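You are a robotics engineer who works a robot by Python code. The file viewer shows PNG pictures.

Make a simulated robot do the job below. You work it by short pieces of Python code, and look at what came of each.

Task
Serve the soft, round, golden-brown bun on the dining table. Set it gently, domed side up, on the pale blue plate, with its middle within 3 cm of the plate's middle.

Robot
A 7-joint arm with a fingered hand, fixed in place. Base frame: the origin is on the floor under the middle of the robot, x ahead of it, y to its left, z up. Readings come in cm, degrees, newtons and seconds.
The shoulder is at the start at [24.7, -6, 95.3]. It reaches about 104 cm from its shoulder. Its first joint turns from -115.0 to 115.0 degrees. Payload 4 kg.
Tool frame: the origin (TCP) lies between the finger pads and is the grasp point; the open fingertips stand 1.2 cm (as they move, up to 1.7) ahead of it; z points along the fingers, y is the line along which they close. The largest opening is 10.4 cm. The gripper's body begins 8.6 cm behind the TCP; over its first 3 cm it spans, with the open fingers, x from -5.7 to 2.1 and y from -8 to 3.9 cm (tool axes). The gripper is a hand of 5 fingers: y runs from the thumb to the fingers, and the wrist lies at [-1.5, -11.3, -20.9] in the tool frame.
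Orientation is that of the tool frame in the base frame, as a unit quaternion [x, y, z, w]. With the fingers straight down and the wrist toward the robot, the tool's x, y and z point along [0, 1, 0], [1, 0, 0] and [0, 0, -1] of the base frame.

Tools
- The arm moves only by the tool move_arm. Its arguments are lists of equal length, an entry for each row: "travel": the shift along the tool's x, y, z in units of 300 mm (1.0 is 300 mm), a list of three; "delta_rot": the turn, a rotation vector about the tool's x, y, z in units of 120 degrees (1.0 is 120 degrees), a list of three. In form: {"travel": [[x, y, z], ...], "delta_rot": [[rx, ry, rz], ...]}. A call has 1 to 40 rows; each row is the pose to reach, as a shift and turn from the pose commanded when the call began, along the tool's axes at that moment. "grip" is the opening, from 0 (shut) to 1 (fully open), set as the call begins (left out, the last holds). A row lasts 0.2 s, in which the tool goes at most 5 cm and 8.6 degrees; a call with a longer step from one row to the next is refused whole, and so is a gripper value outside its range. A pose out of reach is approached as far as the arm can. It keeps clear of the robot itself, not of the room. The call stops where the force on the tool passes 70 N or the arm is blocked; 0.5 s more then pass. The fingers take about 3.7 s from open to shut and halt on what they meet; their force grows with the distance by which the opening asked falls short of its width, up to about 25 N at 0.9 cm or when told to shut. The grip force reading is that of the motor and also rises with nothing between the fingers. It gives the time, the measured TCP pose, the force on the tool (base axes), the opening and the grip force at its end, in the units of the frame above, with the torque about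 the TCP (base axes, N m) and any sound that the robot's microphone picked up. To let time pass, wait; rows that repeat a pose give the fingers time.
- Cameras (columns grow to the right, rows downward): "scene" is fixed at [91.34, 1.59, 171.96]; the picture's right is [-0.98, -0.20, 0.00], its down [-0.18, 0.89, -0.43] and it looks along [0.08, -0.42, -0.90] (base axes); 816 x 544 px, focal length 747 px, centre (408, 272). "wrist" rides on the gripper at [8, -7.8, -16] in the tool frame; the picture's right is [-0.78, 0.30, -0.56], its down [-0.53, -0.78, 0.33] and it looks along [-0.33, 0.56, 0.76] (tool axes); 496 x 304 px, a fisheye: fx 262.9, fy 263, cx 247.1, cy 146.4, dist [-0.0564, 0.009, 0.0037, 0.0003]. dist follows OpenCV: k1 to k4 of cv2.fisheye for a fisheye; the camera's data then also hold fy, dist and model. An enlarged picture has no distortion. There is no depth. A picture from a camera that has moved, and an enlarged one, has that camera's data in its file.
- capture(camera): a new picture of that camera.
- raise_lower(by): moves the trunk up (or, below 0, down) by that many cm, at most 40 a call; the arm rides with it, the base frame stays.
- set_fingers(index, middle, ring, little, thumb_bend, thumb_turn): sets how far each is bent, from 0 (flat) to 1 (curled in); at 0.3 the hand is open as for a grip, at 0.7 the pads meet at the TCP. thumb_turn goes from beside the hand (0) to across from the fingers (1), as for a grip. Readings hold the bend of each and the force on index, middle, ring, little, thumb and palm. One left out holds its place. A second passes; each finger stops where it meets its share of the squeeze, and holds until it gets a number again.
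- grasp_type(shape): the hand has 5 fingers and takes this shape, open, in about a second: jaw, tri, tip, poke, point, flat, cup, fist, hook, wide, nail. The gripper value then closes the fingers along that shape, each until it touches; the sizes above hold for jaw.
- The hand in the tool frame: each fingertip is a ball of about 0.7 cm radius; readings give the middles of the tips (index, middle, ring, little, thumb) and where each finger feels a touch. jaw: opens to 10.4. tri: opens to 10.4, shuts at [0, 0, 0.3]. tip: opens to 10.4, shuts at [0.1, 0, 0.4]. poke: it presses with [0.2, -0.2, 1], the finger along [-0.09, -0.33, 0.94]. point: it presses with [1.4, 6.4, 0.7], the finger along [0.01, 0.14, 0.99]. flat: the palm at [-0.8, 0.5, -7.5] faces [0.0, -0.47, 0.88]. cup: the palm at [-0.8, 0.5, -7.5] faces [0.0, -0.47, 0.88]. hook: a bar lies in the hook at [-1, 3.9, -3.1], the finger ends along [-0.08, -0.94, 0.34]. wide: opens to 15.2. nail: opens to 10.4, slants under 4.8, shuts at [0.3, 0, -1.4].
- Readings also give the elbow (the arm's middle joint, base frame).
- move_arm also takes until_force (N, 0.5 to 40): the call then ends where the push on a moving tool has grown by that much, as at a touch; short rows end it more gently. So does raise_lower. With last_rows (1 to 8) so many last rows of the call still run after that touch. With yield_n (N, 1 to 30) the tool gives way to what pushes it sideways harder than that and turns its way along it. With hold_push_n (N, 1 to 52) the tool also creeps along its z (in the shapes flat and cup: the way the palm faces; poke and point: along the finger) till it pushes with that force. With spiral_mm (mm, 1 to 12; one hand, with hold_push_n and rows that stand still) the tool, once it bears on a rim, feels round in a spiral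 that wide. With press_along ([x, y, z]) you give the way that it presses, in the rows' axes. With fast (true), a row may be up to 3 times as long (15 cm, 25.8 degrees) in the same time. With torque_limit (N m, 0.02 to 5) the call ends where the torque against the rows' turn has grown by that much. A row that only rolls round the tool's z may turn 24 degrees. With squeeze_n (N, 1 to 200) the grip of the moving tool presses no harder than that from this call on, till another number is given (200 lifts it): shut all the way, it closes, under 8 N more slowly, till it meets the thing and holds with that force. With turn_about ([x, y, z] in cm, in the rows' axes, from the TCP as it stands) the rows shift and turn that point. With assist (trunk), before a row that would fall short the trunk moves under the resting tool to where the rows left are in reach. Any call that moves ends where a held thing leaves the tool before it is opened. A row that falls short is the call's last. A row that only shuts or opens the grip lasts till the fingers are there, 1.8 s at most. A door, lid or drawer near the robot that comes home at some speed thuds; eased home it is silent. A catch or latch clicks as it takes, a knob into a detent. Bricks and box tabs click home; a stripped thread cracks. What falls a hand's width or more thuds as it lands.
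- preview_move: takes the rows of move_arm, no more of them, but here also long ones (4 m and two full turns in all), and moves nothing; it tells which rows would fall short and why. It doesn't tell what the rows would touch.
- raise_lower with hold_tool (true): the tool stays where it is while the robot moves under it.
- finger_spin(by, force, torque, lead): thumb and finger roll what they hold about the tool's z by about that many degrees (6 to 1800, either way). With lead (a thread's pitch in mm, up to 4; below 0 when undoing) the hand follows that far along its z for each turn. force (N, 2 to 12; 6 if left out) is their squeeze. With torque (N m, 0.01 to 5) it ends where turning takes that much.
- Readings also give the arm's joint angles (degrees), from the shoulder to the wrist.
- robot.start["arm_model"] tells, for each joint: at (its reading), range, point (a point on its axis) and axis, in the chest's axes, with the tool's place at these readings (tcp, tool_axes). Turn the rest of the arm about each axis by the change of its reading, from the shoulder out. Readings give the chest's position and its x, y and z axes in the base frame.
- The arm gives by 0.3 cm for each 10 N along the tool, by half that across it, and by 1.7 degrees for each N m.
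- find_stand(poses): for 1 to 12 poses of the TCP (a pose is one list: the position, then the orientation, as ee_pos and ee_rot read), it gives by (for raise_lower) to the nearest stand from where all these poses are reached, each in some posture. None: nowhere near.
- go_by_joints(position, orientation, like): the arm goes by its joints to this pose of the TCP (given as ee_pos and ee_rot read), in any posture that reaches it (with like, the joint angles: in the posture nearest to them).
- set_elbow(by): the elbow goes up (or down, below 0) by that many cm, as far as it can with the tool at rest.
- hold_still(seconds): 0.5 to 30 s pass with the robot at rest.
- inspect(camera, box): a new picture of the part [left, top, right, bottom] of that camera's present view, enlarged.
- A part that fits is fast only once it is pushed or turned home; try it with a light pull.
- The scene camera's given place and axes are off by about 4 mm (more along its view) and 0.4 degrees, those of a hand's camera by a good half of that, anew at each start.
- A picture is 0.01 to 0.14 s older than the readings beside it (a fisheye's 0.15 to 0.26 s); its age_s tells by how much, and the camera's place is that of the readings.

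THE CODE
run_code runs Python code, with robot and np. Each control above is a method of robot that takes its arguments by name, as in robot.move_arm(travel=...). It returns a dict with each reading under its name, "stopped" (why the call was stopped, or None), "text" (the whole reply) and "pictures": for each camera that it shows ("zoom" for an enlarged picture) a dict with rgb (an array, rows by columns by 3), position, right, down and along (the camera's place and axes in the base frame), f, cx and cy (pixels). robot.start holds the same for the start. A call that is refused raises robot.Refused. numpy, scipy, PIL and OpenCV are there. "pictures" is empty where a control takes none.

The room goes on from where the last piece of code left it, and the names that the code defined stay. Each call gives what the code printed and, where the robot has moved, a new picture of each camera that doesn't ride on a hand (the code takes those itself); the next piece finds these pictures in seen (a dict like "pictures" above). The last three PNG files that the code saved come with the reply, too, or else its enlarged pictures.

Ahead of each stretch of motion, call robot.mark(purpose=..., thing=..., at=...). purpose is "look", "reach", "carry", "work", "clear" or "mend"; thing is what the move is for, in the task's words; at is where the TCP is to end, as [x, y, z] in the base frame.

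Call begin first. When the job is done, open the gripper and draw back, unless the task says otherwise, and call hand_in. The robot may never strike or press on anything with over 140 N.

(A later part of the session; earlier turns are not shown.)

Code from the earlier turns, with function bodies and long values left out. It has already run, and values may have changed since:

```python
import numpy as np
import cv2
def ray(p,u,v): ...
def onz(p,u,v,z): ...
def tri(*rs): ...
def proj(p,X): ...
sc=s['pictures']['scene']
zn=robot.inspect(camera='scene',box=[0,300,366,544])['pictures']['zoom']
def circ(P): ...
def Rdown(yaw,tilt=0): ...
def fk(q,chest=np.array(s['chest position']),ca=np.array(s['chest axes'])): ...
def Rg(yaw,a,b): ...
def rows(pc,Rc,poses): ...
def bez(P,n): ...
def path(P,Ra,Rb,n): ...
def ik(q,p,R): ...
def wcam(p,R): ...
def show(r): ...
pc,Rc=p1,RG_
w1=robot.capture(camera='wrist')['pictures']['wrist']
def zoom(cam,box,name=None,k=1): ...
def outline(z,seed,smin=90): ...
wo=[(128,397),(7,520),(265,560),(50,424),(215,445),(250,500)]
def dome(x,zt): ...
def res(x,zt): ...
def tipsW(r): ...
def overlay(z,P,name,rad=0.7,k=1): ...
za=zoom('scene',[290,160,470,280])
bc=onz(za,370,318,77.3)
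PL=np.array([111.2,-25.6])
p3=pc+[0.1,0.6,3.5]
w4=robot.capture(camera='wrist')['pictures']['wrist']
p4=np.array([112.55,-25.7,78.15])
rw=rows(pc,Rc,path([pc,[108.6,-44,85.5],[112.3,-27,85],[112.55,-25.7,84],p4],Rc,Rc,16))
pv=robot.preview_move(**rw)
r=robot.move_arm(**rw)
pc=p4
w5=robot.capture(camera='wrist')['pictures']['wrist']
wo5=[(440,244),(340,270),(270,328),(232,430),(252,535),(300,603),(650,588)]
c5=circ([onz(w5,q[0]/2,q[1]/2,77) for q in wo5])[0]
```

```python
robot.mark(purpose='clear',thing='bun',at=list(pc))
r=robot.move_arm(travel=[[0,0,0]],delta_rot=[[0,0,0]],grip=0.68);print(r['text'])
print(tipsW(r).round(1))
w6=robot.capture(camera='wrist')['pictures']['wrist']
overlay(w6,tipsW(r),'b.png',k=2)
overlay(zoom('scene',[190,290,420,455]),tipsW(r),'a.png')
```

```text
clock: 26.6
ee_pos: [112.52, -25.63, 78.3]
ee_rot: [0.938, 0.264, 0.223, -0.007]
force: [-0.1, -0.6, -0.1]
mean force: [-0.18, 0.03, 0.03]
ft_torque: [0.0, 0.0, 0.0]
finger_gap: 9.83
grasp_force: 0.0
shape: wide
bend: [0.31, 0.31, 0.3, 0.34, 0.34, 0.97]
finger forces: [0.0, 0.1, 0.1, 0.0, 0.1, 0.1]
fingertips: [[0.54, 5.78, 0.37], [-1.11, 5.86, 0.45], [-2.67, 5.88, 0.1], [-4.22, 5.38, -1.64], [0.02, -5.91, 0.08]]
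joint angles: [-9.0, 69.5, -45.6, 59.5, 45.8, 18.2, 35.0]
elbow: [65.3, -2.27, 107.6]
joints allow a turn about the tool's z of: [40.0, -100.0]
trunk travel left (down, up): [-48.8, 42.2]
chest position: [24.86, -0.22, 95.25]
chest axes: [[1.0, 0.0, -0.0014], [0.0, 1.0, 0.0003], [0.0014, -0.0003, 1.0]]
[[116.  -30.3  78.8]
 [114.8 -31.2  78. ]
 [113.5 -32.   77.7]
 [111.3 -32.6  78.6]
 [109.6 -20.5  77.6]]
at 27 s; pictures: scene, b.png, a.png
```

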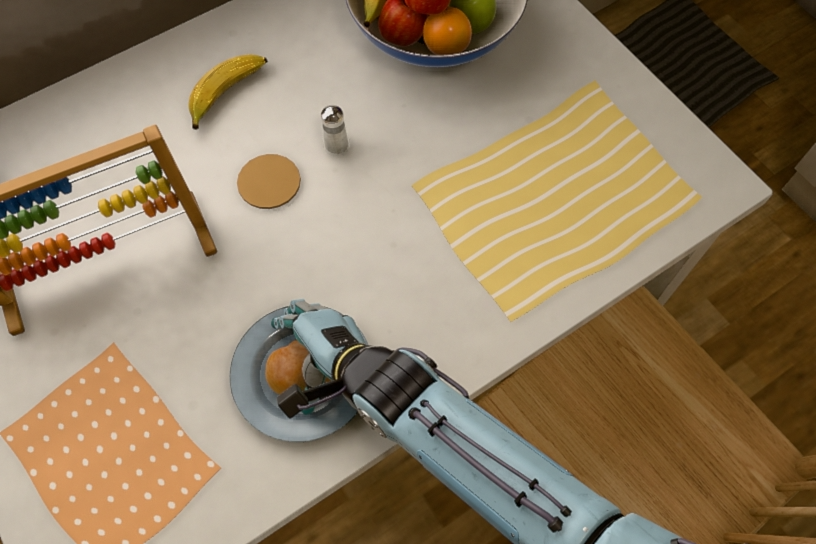

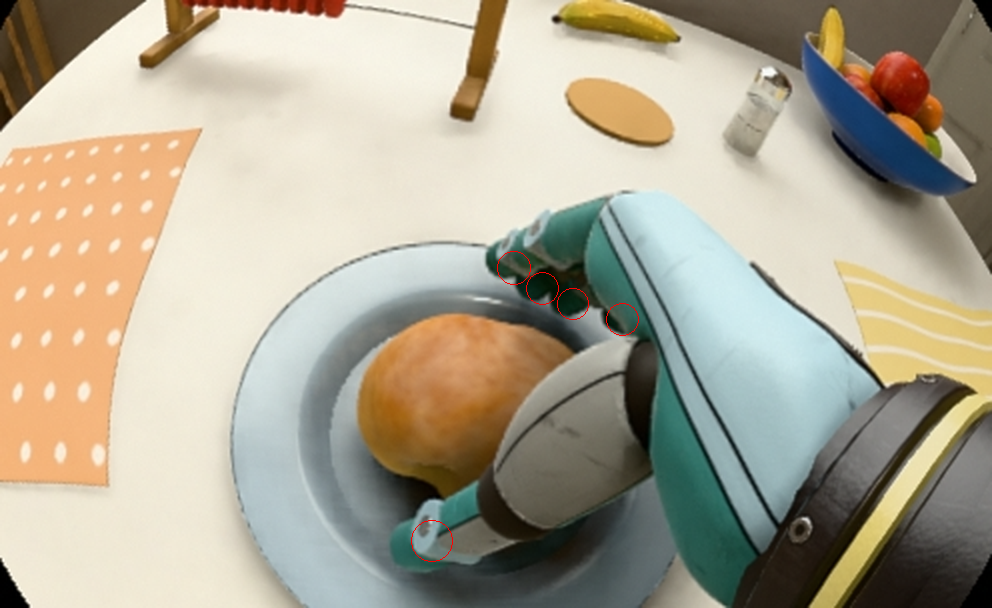

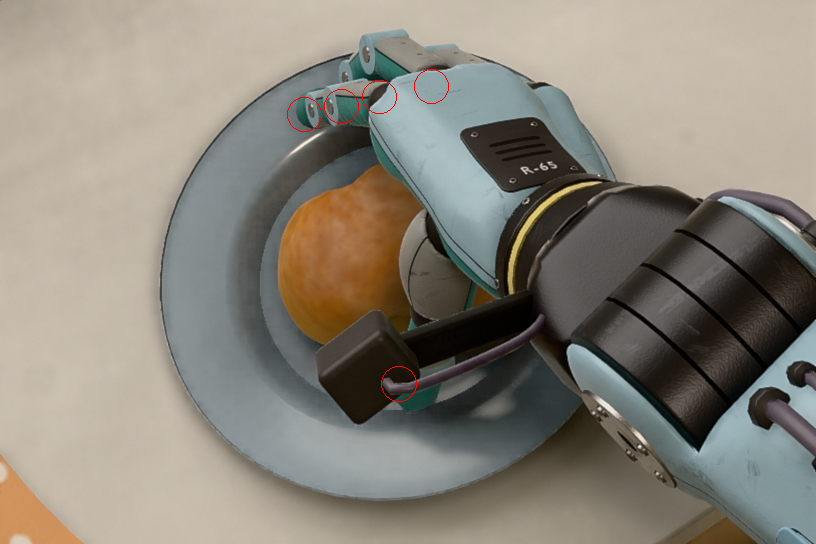

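```python
p5=np.array([99,-27,94.])
rw=rows(pc,Rc,path([pc,pc+[-1,0.2,9],[107,-26,93],p5],Rc,Rc,10))
pv=robot.preview_move(**rw);assert 'every row is in reach' in pv['text']
robot.mark(purpose='clear',thing='bun',at=list(p5))
r=robot.move_arm(**rw,grip=0.85);show(r)
pc=p5
w7=robot.capture(camera='wrist')['pictures']['wrist']
u,v=proj(w7,[112,-25,77])[0]
z7=zoom('wrist',[int(u-70),int(v-70),int(u+70),int(v+70)],'b.png',2)
zf=zoom('scene',[190,290,420,455],'a.png')
o=outline(zf,(390,260));M=cv2.moments(o.astype(np.float32))
c=onz(zf,M['m10']/M['m00'],M['m01']/M['m00'],78);print(c,np.linalg.norm(c[:2]-[111.1,-25.5]))
```

```text
stopped None
clock 29.8
ee_pos [98.9, -27.06, 94.15]
ee_rot [0.938, 0.264, 0.223, -0.007]
force [-0.5, 0.2, 0.0]
ft_torque [0.02, 0.02, 0.02]
finger_gap 12.9
grasp_force 0.1
bend [0.23, 0.23, 0.22, 0.14, 0.0, 1.0]
finger forces [0.0, 0.0, 0.0, 0.0, 0.0, 0.0]
fingertips [[0.68, 7.1, -0.48], [-1.1, 7.2, -0.42], [-2.68, 7.17, -0.73], [-4.51, 6.92, -2.81], [0.02, -7.17, -0.54]]
joint angles [-14.8, 40.7, -44.6, 89.6, 44.6, 14.0, 18.0]
elbow [54.2, -1.33, 125.83]
chest position [24.86, -0.22, 95.21]
joints allow a turn about the tool's z of [100.0, -10.0]
[110.99901116 -25.31558729  78.        ] 0.21025411878400468
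at 30 s; pictures: scene, b.png, a.png
```

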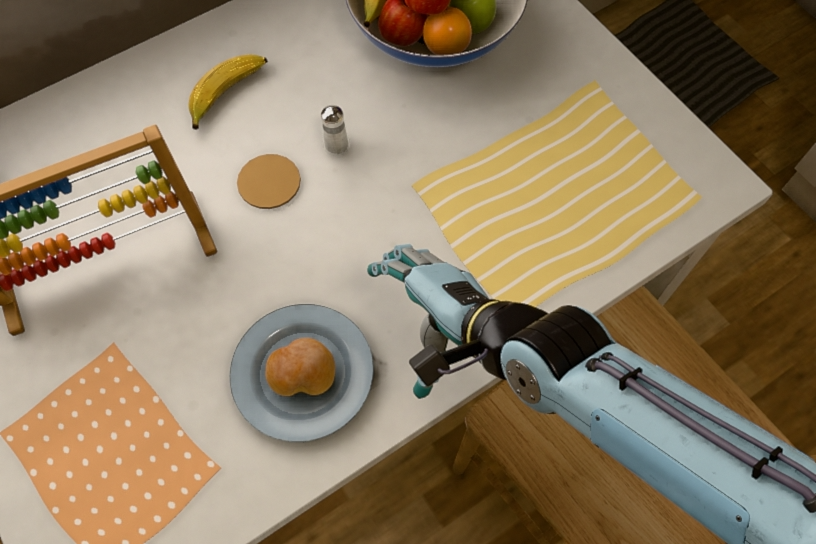

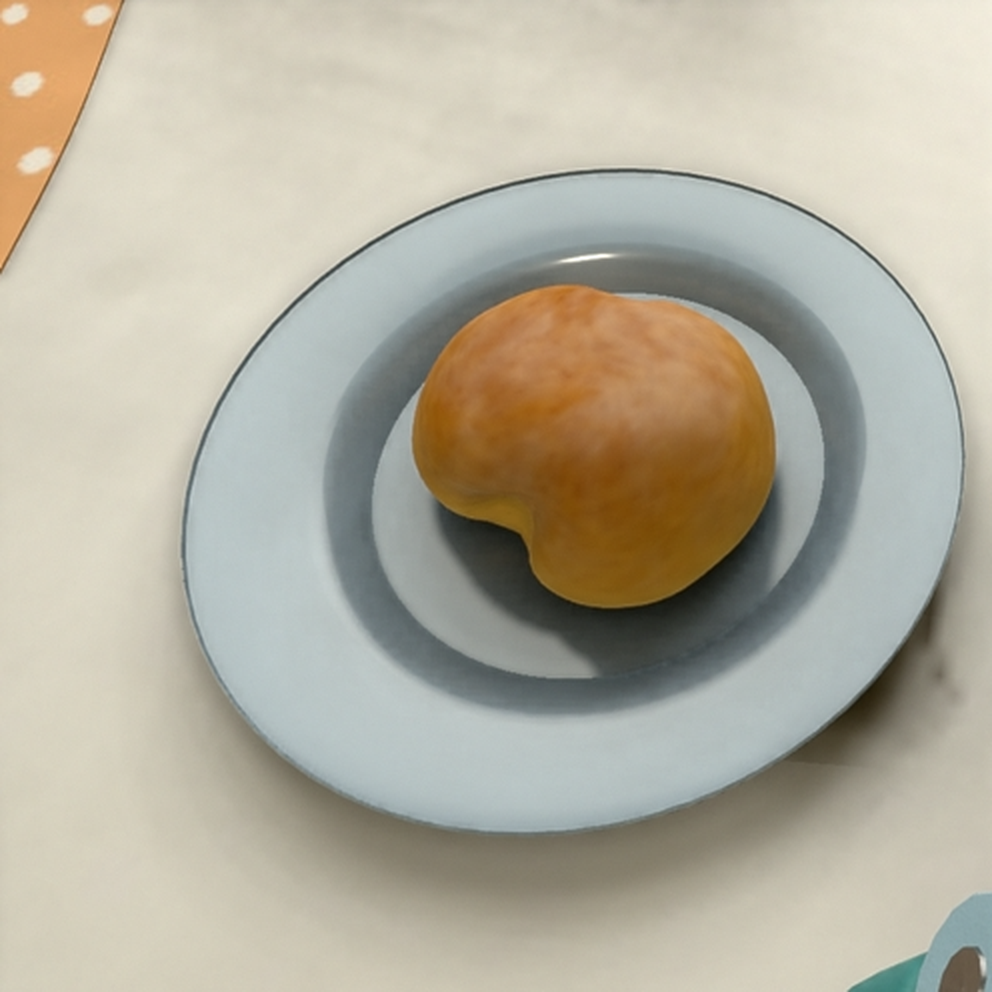

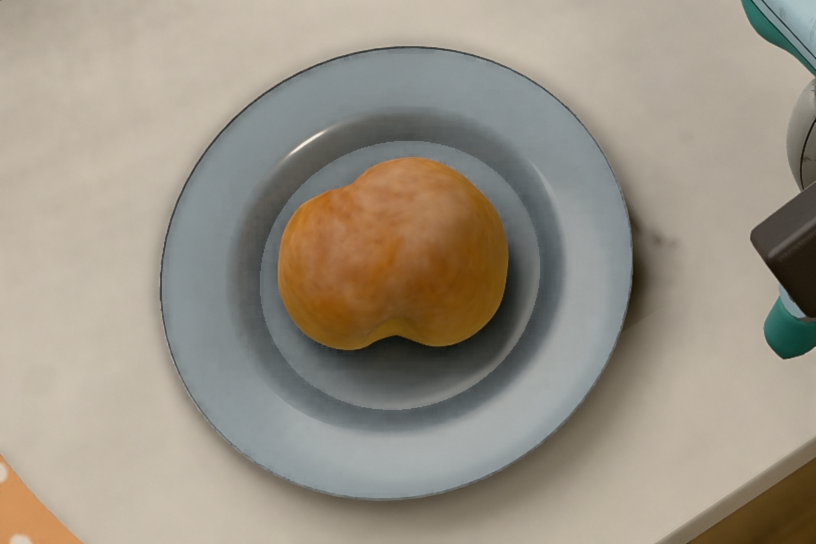

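```python
def meas(z):
    o=outline(z,(390,260));P=np.array([onz(z,*q,78)[:2] for q in o]);c=P.mean(0);d=np.linalg.norm(P-c,axis=1)
    print(c.round(2),'r min/max',d.min().round(2),d.max().round(2),'area',cv2.contourArea(P.astype(np.float32)))
meas(zf)
for t in (10,15):
    robot.hold_still(seconds=t)
    zf=zoom('scene',[190,290,420,455],'a.png');meas(zf)
z7=zoom('wrist',[int(u-70),int(v-70),int(u+70),int(v+70)],'b.png',2)
```

```text
[111.02 -25.26] r min/max 3.1 4.72 area 57.78392117043404
[111.02 -25.26] r min/max 3.1 4.71 area 57.78731012751814
[111.02 -25.26] r min/max 3.1 4.72 area 57.77255415033869
at 55 s; pictures: scene, a.png, b.png
```

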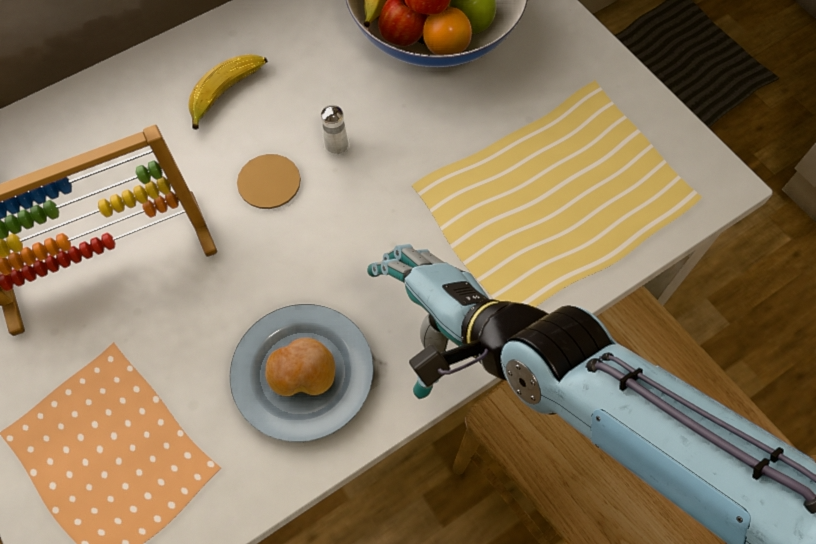

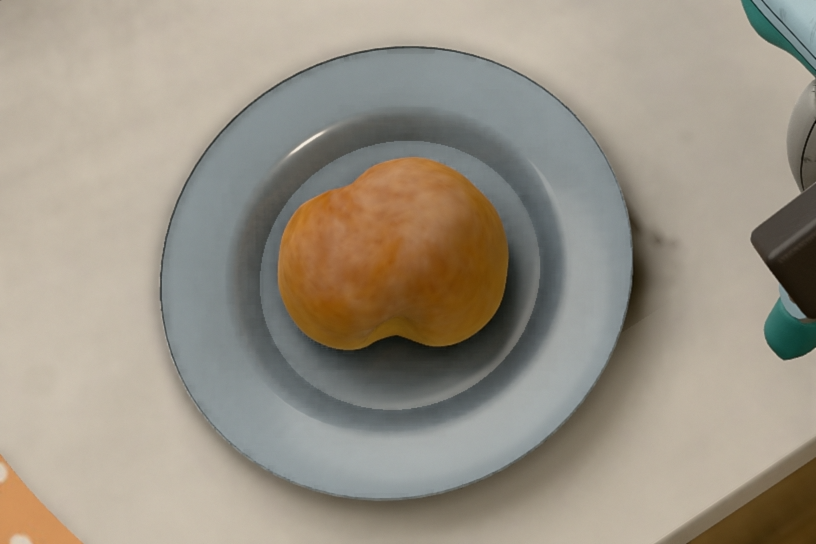

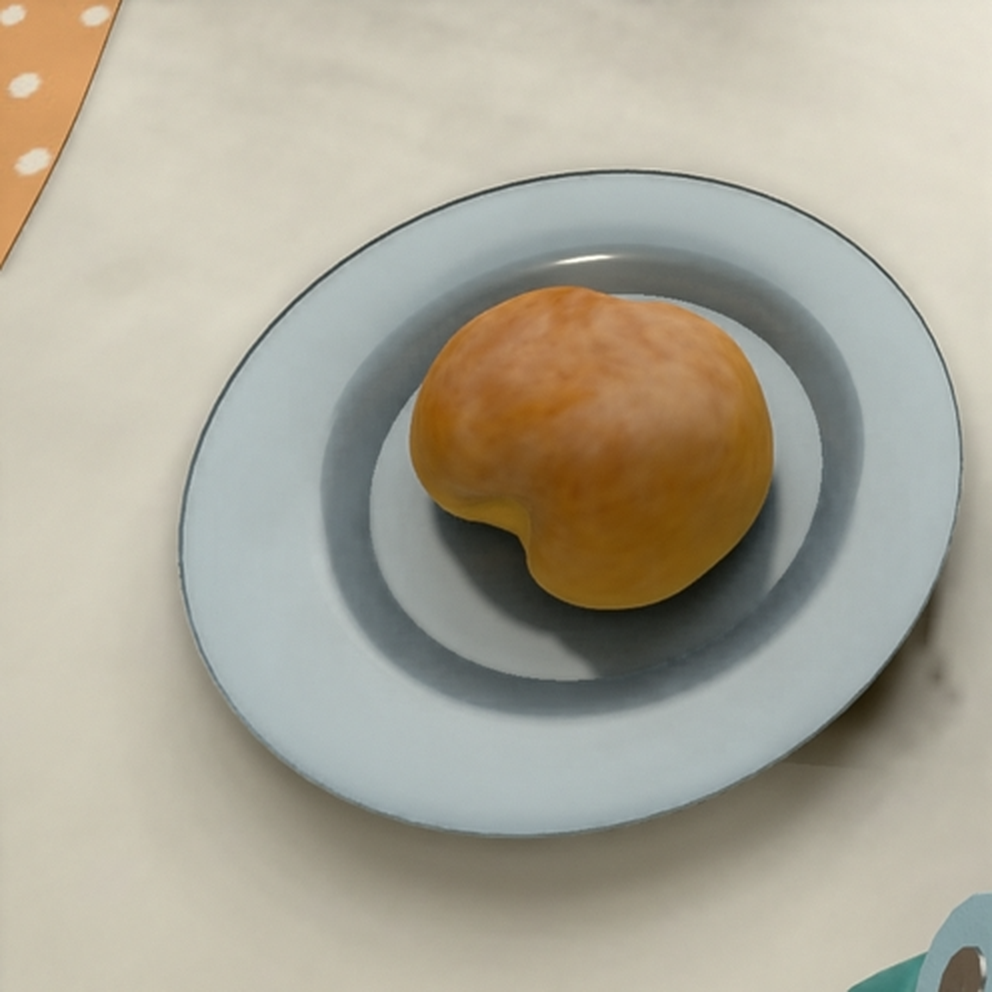

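Request:
hand_in()

```text
Handed in.
```

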